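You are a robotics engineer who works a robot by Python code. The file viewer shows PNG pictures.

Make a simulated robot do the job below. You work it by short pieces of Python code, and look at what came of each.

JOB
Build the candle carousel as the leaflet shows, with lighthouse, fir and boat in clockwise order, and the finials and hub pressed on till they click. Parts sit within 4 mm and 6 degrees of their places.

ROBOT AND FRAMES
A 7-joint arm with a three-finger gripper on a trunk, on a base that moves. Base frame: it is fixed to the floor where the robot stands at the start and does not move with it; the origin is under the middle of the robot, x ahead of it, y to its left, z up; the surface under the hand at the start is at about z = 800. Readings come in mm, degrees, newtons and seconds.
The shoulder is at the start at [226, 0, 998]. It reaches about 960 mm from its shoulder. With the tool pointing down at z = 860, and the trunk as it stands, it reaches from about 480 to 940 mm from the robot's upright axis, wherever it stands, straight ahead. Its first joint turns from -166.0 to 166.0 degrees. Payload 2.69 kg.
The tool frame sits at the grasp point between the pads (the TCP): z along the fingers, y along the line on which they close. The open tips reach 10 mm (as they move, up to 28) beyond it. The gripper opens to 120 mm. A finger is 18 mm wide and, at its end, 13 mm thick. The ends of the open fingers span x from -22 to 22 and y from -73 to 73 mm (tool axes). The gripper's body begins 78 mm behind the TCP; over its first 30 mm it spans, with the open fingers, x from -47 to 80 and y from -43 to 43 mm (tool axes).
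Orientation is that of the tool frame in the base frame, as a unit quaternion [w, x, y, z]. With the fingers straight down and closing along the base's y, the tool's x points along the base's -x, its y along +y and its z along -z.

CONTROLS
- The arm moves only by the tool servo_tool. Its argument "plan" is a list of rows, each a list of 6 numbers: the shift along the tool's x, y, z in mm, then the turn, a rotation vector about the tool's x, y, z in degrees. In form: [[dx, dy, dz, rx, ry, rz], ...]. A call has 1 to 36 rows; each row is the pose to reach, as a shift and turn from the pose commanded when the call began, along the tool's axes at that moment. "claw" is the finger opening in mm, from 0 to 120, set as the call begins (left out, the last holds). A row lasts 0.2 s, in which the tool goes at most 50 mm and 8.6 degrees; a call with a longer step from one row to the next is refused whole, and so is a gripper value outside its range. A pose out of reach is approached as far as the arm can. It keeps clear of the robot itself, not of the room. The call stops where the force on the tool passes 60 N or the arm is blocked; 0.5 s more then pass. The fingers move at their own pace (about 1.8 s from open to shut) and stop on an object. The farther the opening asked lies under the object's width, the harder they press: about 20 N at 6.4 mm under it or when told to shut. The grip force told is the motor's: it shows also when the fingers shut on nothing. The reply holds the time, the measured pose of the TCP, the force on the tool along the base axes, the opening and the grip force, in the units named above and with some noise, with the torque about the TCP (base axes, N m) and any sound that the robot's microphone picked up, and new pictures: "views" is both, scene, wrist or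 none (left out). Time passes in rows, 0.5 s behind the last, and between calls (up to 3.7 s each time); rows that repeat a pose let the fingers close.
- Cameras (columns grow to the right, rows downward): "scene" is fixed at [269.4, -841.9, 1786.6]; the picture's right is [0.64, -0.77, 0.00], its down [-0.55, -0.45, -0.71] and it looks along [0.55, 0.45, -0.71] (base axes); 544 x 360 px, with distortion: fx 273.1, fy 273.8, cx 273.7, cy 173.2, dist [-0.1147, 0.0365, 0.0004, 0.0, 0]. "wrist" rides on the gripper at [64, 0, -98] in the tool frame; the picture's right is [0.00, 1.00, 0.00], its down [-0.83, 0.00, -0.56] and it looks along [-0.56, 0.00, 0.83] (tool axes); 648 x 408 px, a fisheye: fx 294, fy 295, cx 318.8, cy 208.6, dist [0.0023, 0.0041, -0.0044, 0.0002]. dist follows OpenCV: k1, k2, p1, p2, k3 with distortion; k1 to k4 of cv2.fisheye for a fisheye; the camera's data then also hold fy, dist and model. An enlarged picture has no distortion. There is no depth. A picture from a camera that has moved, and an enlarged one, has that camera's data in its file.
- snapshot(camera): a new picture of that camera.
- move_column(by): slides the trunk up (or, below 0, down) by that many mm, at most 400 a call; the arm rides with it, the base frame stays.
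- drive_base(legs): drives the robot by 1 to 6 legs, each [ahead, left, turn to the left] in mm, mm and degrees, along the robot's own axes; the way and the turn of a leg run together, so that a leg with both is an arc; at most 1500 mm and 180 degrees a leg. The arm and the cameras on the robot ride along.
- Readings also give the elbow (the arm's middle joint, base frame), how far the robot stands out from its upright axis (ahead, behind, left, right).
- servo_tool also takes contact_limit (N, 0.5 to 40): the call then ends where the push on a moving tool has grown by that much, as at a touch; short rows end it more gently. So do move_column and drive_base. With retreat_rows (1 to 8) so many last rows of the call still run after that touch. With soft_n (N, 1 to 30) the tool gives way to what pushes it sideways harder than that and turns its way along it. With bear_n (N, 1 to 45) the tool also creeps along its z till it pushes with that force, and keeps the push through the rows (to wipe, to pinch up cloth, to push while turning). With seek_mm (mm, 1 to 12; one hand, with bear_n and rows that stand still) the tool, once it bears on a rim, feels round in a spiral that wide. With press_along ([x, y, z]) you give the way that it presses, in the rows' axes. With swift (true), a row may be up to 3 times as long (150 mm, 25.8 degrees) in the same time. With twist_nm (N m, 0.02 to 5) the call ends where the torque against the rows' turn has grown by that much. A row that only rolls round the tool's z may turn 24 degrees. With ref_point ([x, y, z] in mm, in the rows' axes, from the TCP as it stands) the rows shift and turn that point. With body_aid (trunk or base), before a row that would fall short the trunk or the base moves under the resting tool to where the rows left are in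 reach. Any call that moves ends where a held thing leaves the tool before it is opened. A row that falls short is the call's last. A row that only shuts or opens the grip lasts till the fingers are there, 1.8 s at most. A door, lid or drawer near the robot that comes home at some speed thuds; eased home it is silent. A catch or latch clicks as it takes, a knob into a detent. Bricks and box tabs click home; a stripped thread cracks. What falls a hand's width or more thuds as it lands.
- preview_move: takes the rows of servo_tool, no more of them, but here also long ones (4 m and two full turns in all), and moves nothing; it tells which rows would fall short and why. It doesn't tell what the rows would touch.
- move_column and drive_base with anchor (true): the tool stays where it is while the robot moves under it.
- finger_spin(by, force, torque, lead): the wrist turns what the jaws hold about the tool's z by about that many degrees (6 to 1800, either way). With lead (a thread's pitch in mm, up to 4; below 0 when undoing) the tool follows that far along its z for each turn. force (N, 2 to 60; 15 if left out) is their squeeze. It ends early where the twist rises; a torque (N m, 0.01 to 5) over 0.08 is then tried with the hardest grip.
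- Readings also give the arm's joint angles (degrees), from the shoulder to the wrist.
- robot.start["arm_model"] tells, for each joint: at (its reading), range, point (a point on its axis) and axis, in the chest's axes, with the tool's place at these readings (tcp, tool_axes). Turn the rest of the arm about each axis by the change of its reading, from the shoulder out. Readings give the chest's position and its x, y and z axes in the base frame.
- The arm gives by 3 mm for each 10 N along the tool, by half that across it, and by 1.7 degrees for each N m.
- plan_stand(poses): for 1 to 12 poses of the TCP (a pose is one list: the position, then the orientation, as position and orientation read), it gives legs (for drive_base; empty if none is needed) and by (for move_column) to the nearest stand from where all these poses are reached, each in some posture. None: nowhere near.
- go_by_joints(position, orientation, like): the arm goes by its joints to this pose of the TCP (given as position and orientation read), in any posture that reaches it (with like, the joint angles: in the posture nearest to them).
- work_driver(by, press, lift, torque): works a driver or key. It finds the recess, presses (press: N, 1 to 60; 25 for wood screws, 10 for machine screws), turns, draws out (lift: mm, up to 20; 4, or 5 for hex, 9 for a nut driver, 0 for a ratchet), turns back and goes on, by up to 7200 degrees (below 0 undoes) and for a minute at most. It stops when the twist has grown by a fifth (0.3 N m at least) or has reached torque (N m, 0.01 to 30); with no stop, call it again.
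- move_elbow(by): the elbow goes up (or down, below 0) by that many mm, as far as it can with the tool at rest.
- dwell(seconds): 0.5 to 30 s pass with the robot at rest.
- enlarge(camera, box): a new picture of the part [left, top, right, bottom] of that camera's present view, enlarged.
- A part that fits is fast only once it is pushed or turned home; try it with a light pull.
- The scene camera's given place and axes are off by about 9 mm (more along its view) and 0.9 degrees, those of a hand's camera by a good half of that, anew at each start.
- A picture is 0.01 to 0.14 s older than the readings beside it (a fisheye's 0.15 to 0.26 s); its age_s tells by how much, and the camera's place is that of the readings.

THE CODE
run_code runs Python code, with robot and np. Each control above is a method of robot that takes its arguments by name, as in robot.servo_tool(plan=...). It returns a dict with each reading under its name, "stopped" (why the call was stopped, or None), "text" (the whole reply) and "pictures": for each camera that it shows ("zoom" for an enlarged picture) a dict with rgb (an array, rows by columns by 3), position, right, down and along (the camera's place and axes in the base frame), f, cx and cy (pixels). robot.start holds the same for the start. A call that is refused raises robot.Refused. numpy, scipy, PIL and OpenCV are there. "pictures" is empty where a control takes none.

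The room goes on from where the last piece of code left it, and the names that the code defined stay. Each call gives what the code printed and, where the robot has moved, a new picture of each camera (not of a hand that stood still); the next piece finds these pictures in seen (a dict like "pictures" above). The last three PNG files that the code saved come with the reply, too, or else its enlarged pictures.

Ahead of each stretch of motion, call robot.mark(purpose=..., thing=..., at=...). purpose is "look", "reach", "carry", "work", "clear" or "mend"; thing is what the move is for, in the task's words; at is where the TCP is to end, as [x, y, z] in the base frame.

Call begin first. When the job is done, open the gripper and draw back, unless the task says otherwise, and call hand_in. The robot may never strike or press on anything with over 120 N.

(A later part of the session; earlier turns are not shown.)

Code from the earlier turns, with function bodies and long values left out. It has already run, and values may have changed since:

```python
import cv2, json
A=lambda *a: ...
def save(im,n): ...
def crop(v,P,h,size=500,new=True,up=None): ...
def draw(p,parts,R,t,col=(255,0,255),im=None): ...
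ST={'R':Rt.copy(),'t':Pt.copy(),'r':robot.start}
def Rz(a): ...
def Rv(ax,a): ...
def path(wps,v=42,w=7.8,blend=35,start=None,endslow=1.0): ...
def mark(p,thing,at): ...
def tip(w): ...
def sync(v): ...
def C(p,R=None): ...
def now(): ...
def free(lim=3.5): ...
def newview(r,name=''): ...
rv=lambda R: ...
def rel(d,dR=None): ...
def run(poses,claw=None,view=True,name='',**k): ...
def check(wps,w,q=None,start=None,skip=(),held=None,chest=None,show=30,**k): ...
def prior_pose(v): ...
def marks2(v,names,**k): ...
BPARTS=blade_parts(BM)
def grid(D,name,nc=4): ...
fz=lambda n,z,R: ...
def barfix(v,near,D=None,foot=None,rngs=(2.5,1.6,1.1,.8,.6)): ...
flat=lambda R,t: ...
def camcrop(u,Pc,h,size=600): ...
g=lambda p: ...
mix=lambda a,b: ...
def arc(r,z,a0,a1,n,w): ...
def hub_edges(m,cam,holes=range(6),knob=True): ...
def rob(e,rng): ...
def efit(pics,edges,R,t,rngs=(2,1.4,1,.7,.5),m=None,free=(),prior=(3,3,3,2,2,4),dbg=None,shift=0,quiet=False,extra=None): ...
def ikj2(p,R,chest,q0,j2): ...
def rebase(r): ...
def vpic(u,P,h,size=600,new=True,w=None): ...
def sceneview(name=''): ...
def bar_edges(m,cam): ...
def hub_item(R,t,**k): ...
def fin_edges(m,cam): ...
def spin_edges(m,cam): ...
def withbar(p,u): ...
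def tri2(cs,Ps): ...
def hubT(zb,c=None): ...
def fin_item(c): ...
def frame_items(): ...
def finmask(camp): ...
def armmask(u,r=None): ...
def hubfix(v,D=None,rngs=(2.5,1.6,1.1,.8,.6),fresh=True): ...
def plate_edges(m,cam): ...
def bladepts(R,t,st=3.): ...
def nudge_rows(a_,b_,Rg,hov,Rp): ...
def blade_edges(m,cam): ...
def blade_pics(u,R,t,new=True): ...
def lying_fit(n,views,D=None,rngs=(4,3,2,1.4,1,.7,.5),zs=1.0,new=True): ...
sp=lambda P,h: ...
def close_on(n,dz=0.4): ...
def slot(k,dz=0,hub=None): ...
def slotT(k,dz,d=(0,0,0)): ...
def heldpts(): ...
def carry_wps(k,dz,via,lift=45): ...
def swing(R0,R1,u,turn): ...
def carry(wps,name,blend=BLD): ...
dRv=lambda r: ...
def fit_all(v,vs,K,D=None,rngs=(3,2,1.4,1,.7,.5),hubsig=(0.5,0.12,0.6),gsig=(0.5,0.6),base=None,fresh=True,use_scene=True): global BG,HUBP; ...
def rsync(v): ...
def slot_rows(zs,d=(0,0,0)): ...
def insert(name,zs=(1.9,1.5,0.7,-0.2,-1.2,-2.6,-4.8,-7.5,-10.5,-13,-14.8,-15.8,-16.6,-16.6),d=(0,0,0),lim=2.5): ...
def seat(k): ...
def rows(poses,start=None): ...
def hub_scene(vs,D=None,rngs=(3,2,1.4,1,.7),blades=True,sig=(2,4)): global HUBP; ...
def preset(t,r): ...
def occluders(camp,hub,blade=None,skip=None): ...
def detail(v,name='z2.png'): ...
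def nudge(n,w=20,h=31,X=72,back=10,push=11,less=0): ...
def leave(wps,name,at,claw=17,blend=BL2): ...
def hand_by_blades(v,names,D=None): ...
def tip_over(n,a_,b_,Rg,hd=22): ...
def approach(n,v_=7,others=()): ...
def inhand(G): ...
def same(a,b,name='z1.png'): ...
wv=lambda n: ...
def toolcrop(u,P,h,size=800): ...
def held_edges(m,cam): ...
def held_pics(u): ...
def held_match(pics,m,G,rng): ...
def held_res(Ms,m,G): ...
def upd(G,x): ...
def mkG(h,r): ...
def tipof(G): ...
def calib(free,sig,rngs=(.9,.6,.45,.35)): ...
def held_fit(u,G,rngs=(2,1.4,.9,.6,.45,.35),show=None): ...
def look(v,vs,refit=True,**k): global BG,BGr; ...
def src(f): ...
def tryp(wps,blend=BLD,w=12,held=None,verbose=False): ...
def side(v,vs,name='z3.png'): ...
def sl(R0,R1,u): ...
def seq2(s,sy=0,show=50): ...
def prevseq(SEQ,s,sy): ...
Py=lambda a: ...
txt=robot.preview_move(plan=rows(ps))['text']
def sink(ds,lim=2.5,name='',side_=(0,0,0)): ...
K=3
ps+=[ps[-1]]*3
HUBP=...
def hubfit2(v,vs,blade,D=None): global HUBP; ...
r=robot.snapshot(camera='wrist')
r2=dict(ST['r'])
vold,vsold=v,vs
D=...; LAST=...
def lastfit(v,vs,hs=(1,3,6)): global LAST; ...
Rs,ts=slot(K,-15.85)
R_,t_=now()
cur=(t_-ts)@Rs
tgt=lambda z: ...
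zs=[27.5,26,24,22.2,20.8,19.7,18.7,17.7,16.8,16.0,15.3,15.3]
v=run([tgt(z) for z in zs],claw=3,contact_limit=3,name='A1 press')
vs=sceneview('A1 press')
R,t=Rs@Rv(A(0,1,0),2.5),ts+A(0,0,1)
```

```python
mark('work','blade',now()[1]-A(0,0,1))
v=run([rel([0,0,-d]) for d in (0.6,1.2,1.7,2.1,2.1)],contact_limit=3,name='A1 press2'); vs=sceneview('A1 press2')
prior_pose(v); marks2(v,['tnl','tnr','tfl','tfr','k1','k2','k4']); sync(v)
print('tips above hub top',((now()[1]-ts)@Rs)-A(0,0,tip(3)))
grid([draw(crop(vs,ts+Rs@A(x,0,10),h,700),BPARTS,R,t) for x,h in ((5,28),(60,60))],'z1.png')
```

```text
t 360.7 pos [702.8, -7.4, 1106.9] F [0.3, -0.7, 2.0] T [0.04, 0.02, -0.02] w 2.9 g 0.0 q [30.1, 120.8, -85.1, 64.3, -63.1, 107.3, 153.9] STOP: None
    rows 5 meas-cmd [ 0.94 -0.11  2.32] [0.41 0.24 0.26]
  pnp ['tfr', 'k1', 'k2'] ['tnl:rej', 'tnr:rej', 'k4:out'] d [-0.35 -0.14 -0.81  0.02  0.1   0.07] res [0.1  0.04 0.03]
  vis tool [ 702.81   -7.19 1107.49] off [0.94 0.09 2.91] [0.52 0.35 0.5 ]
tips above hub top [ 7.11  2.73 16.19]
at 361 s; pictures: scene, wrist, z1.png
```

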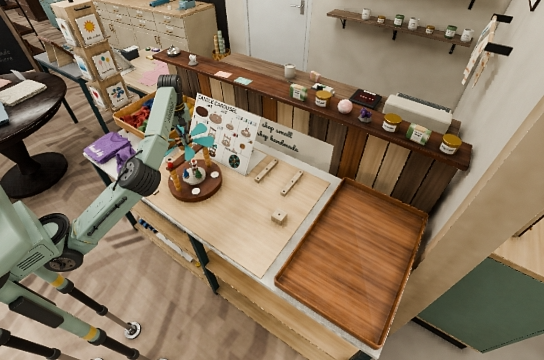

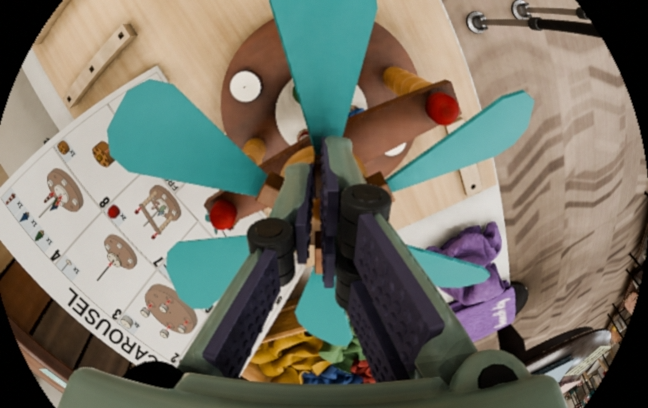

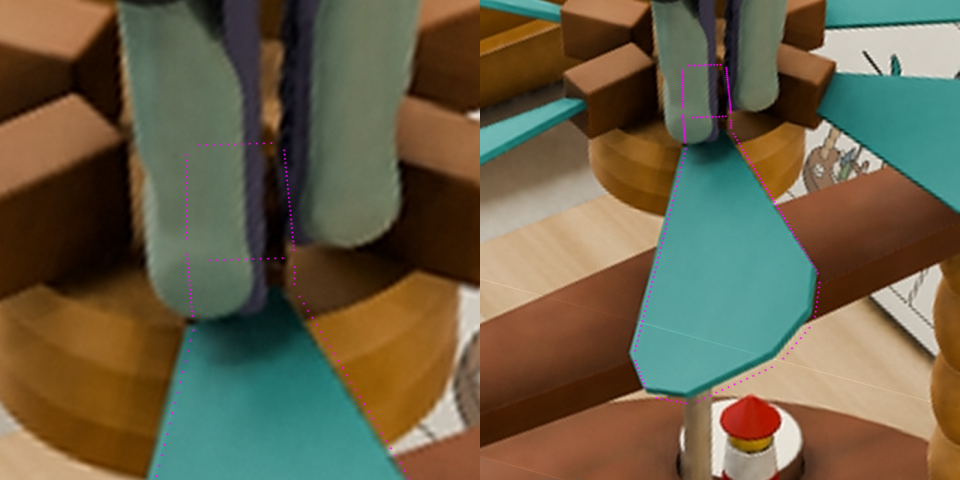

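```python
mark('clear','blade',now()[1]+A(0,0,45))
v=run([rel([0,0,d]) for d in (4,14,30,42,45,45)],name='final up'); free(); vs=sceneview('final up')
prior_pose(v); marks2(v,['tnl','tnr','tfl','tfr','k1','k2','k4']); sync(v)
lastfit(v,vs,hs=(1,3))
```

```text
t 362.2 pos [702.1, -5.6, 1150.9] F [-0.1, -1.1, 0.2] T [0.0, -0.01, 0.0] w 2.9 g 0.0 q [26.4, 123.8, -85.3, 56.2, -62.8, 112.1, 150.8] STOP: None
    rows 6 meas-cmd [0.24 1.69 1.32] [0.41 0.24 0.26]
  pnp ['tfr', 'k1', 'k2'] ['tnl:rej', 'tnr:rej', 'k4:out'] d [ 0.44  0.16 -0.42 -0.07  0.03  0.03] res [0.04 0.02 0.02]
  vis tool [ 702.     -5.83 1150.22] off [0.14 1.46 0.63] [0.43 0.28 0.52]
  efit [ 711.05   19.35 1064.11] az 66.09 tilt [0.38 0.06] rms 0.028 n [57, 32]  
  efit [ 711.19   19.4  1064.12] az 66.09 tilt [0.42 0.08] rms 0.039 n [57, 34]  
  efit [ 702.19   -0.36 1065.49] az -113.91 tilt [-0.82 -2.72] rms 0.092 n [35, 70, 73, 94]  
off [ 0.73 -0.23  1.27] turn [-0.    3.06  0.02] tip [ -0.12  -0.23 -14.56]
  efit [ 702.19   -0.33 1065.32] az -113.92 tilt [-0.71 -2.7 ] rms 0.092 n [35, 66, 71, 96]  
off [ 0.7  -0.24  1.11] turn [-0.09  3.    0.01] tip [ -0.13  -0.26 -14.72]
at 362 s; pictures: scene, wrist, z1.png
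```

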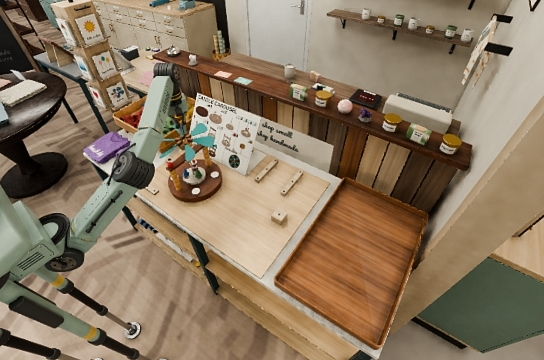

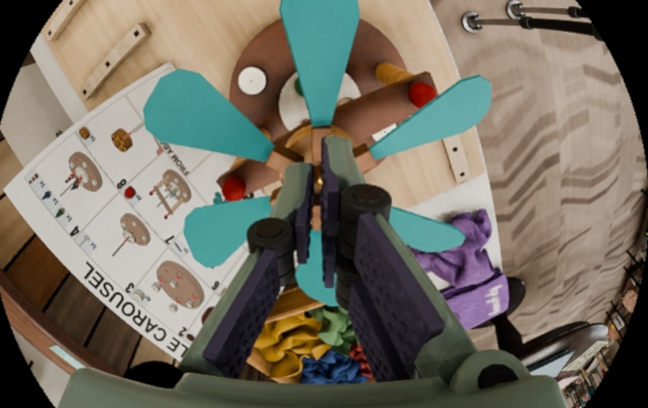

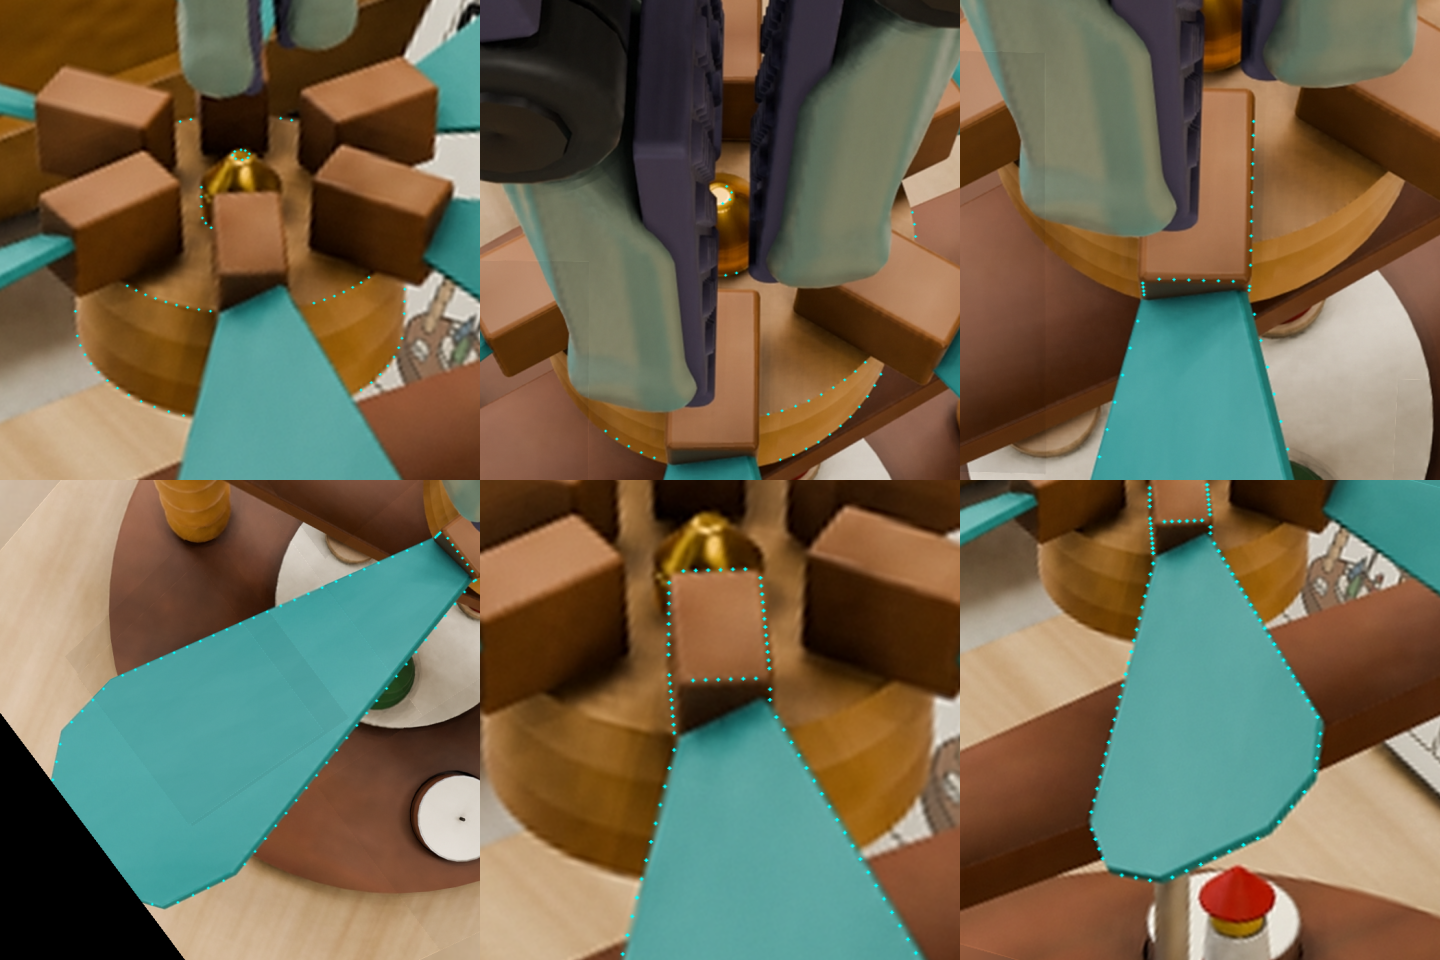

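```python
seat(3); R_,t_=now()
wps=[(A(470,-10,1165),R_)]
check(wps,70,show=60)
ps=path([C(*w) for w in wps],endslow=1.5); txt=robot.preview_move(plan=rows(ps))['text']; print(txt); assert 'every row' in txt
mark('clear','candle carousel',wps[0][0])
v=run(ps+[ps[-1]],claw=70,name='back'); free(); vs=sceneview('back')
D=[]; hub_scene(vs,D,sig=(2,2))
save(np.hstack([crop(vs,A(709,20,960),190,900)['rgb'],crop(vs,A(709,20,880),115,900)['rgb']]),'z1.png')
```

```text
rows 8 err 48.2 q [ 64. 124. -56. 104. -44. 106. 166.] margin [100.   0.  64.  43. 102.   3.   6.] maxstep 9.0 elbow [ 291. -321. 1255.]
    {'finger': (45, 's2', 1)}
would fall short: row 5, 6, 7, 8 (row 5: joint 2, 7 at its end (1 is at the shoulder); short by 18.0 mm and 0.0 degrees; another posture of the arm reaches the last pose; with body_aid the robot looks for a place from which the rows are in reach)
Traceback (most recent call last):
  File "code262", line 4, in <module>
    ps=path([C(*w) for w in wps],endslow=1.5); txt=robot.preview_move(plan=rows(ps))['text']; print(txt); assert 'every row' in txt
                                                                                                                 ^^^^^^^^^^^^^^^^^^
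AssertionError
at 362 s; pictures: scene, wrist
```

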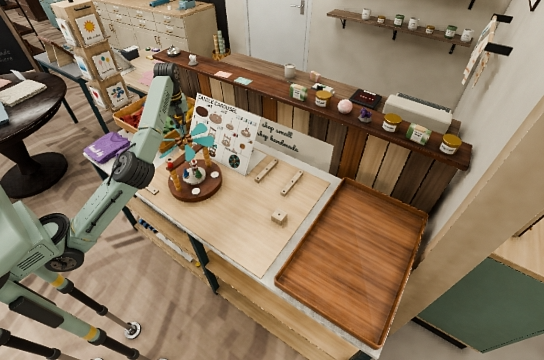

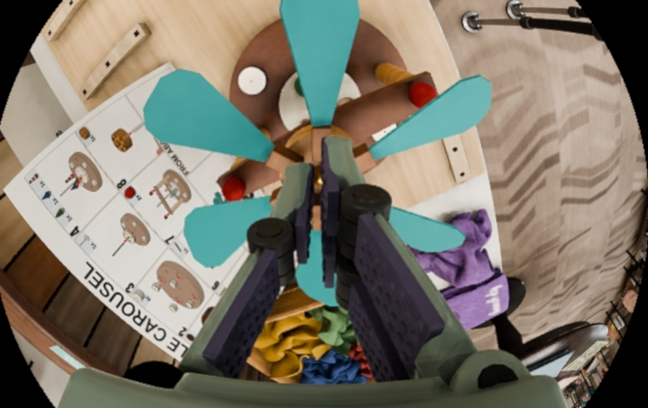

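```python
wps=[(A(470,10,1160),Rz(55)@R_)]
check(wps,70,show=60)
ps=path([C(*w) for w in wps],endslow=1.5); txt=robot.preview_move(plan=rows(ps))['text']; print(txt); assert 'every row' in txt
mark('clear','candle carousel',wps[0][0])
v=run(ps+[ps[-1]],claw=70,name='back'); free(); vs=sceneview('back')
D=[]; hub_scene(vs,D,sig=(2,2))
save(np.hstack([crop(vs,A(709,20,960),190,900)['rgb'],crop(vs,A(709,20,880),115,900)['rgb']]),'z1.png')
```

```text
rows 9 err 0.1 q [ 50. 120. -53. 105. -48. 113. 132.] margin [114.   0.  63.  42. 102.   2.  22.] maxstep 8.0 elbow [ 353. -290. 1235.]
    {'finger': (44, 's2', 1)}
every row is in reach
t 364.5 pos [469.8, 8.6, 1161.7] F [0.1, 0.7, -0.5] T [-0.03, 0.02, 0.01] w 69.6 g 0.1 q [50.3, 119.7, -52.0, 104.4, -48.7, 114.0, 132.5] STOP: None
    rows 11 meas-cmd [-0.06  0.06  2.33] [ 0.08 -0.15  0.37]
  efit [ 711.36   19.48 1064.1 ] az 66.09 tilt [0.44 0.07] rms 0.033 n [57]  
  blade 2 off [ 0.21 -0.13  0.63] turn [-0.47  2.82 -0.13]
  blade 1 off [0.12 0.08 1.02] turn [-0.91  2.7  -0.11]
  blade 0 off [-0.04 -0.04  0.8 ] turn [-0.8   2.3   0.15]
  blade 5 off [ 0.11 -0.07  0.91] turn [-0.38  2.37 -0.04]
  blade 4 off [0.21 0.09 0.89] turn [0.75 3.65 1.01]
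  blade 3 off [-0.02 -0.32  0.24] turn [0.74 3.04 0.02]
at 365 s; pictures: scene, wrist, z1.png
```

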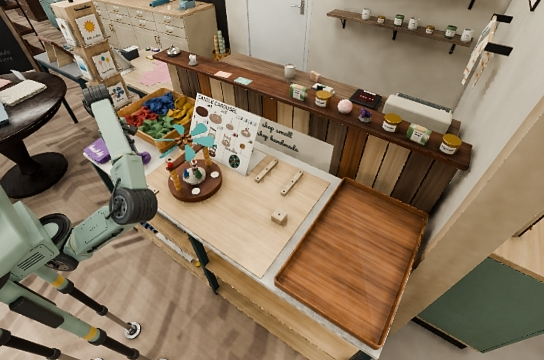

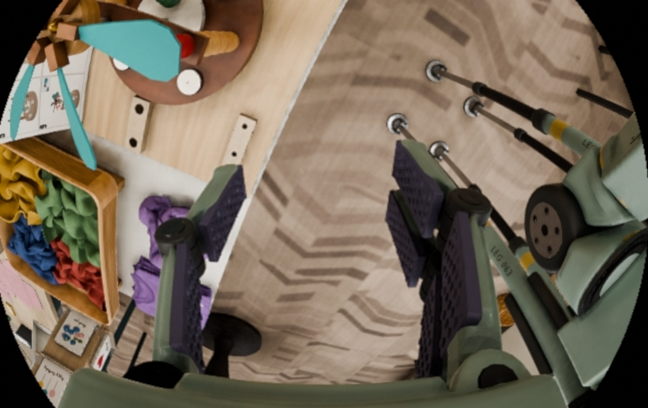

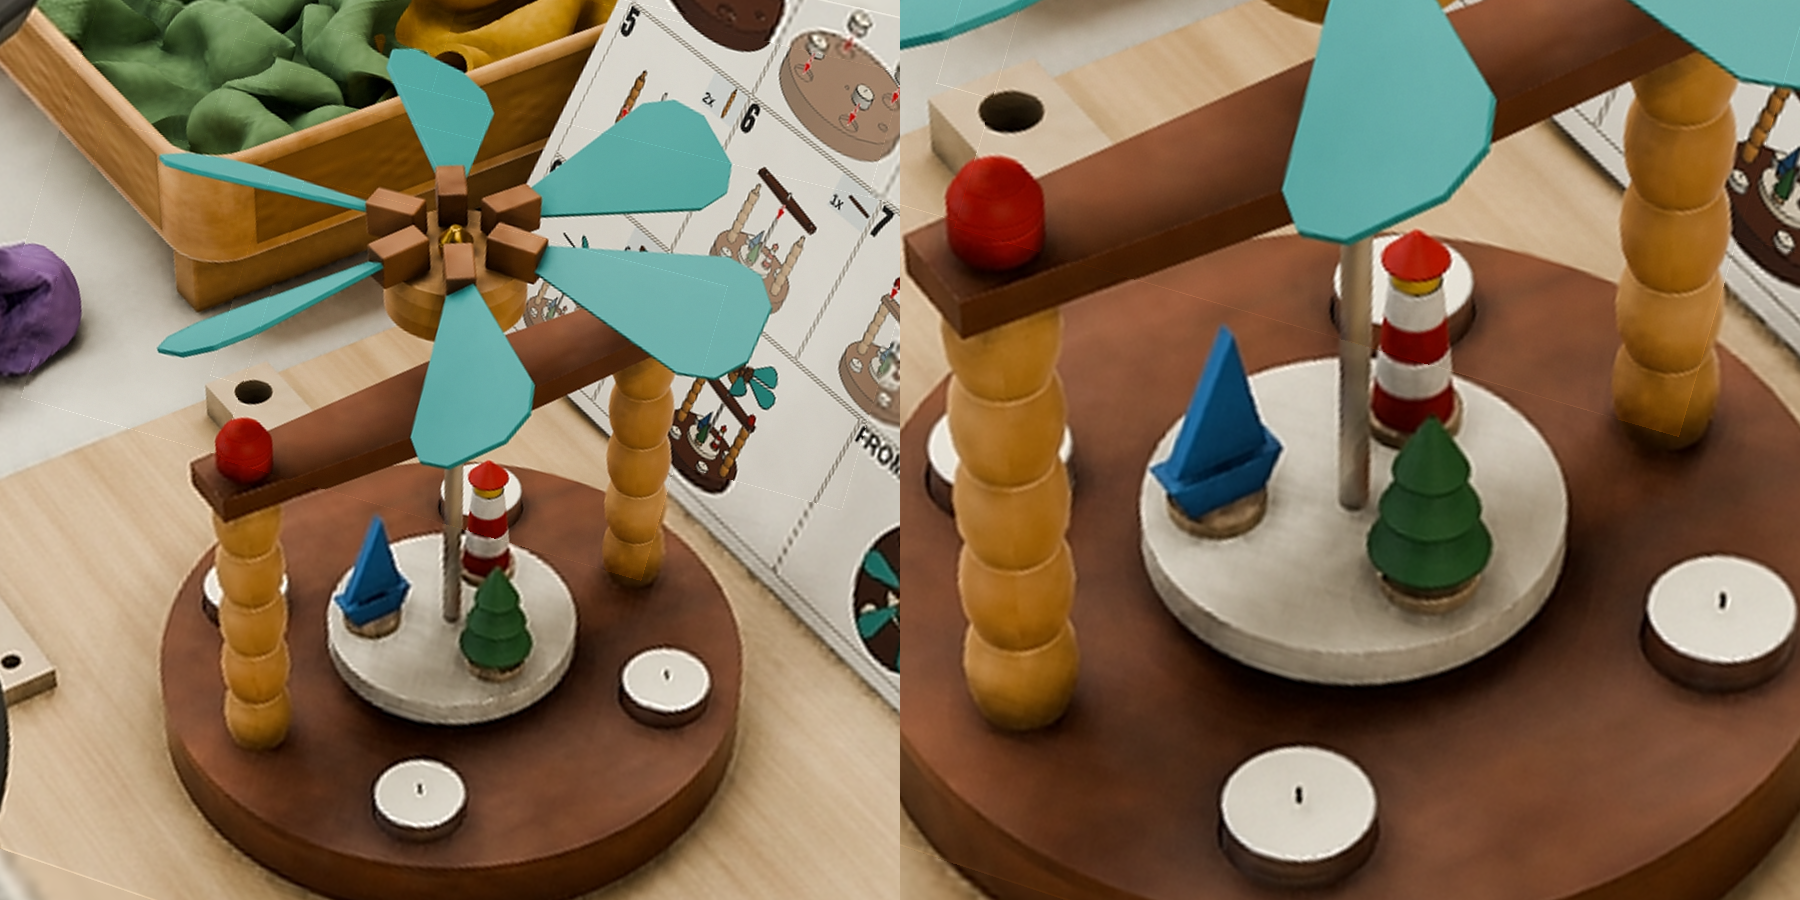

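```python
s0=robot.start['pictures']['scene']['rgb']; s1=robot.snapshot(camera='scene')['pictures']['scene']['rgb']
up=lambda a:cv2.resize(a[60:300,60:380],None,fx=3,fy=3,interpolation=cv2.INTER_CUBIC)
save(np.hstack([up(s0),up(s1)]),'z1.png')
save(crop(vs,A(965,30,945),210,1300)['rgb'],'z2.png')
```

```text
at 365 s; pictures: z1.png, z2.png
```

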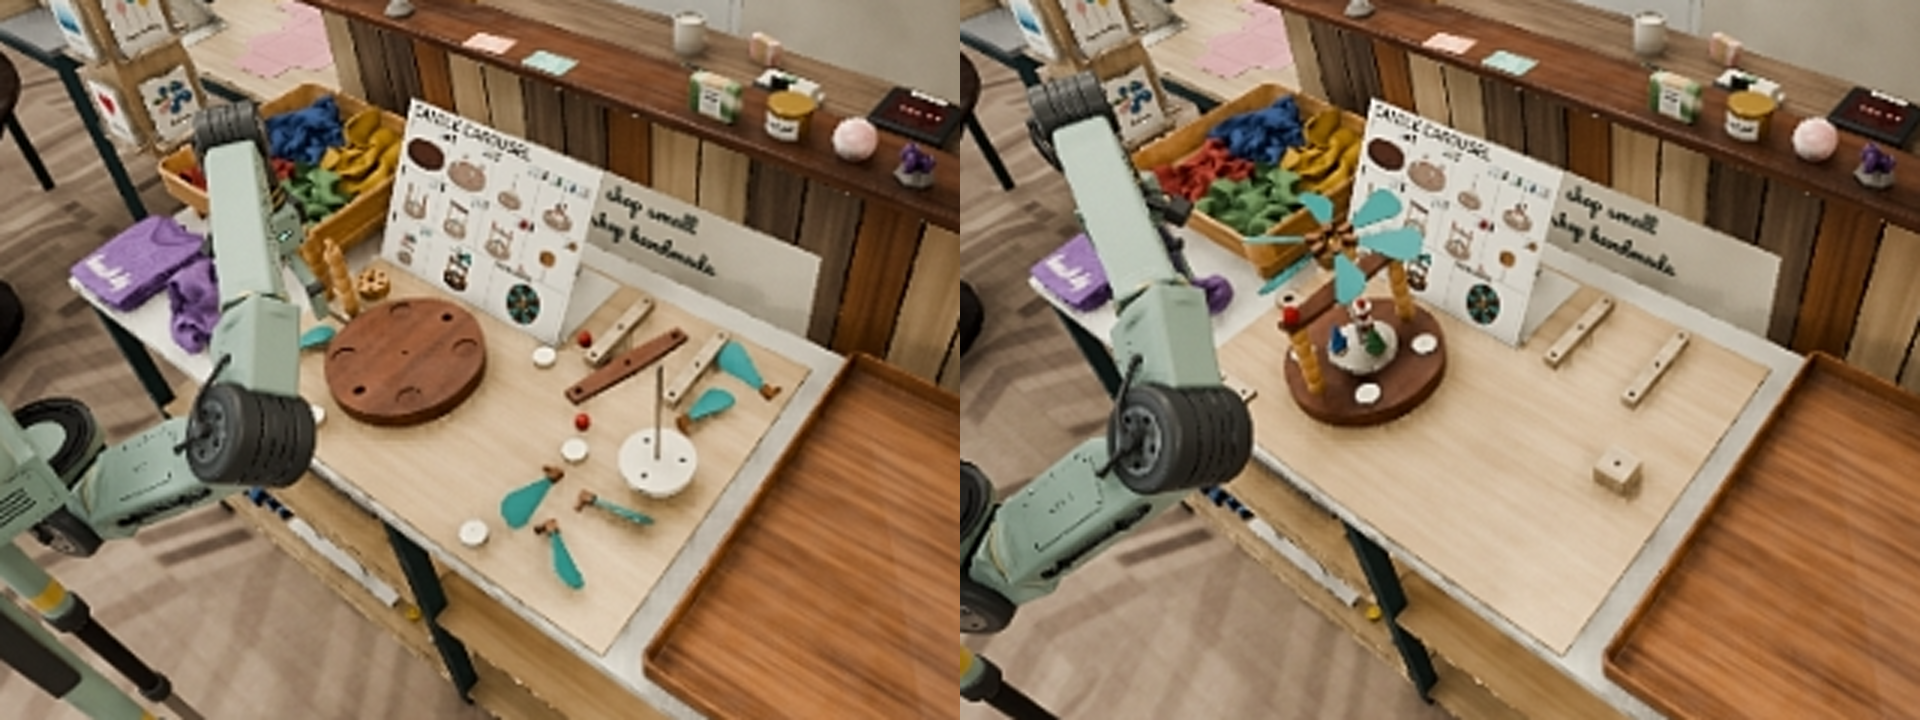

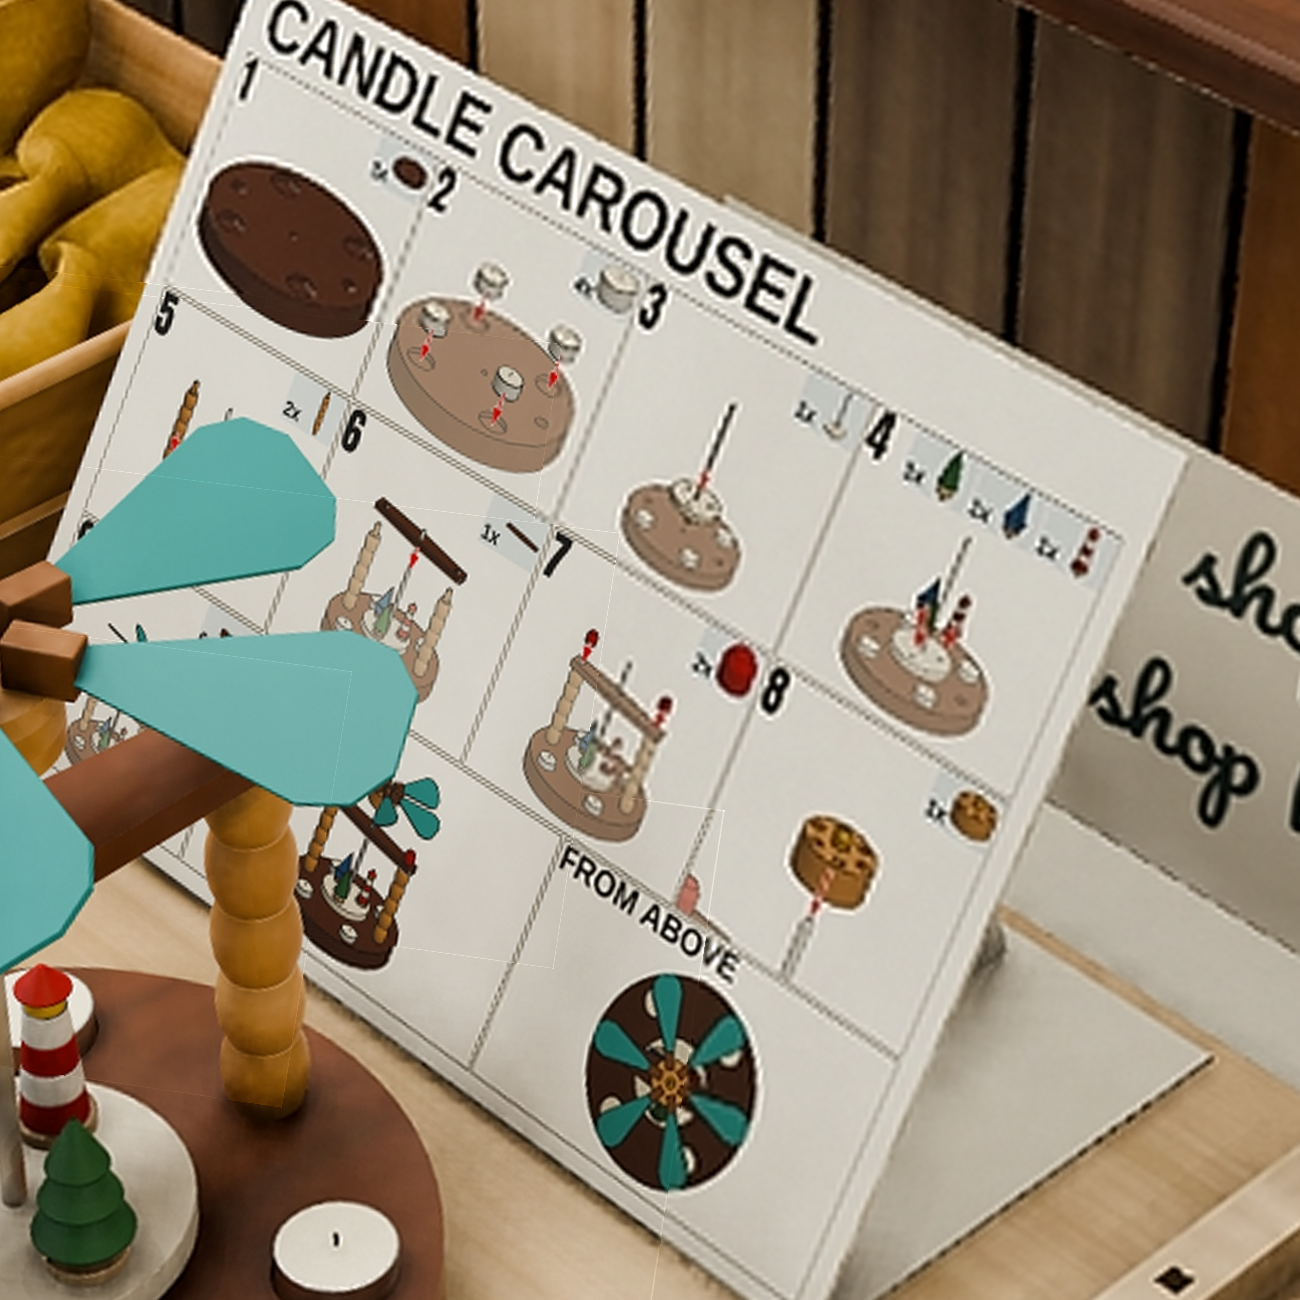

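Request:
hand_in()

```text
Handed in.
```

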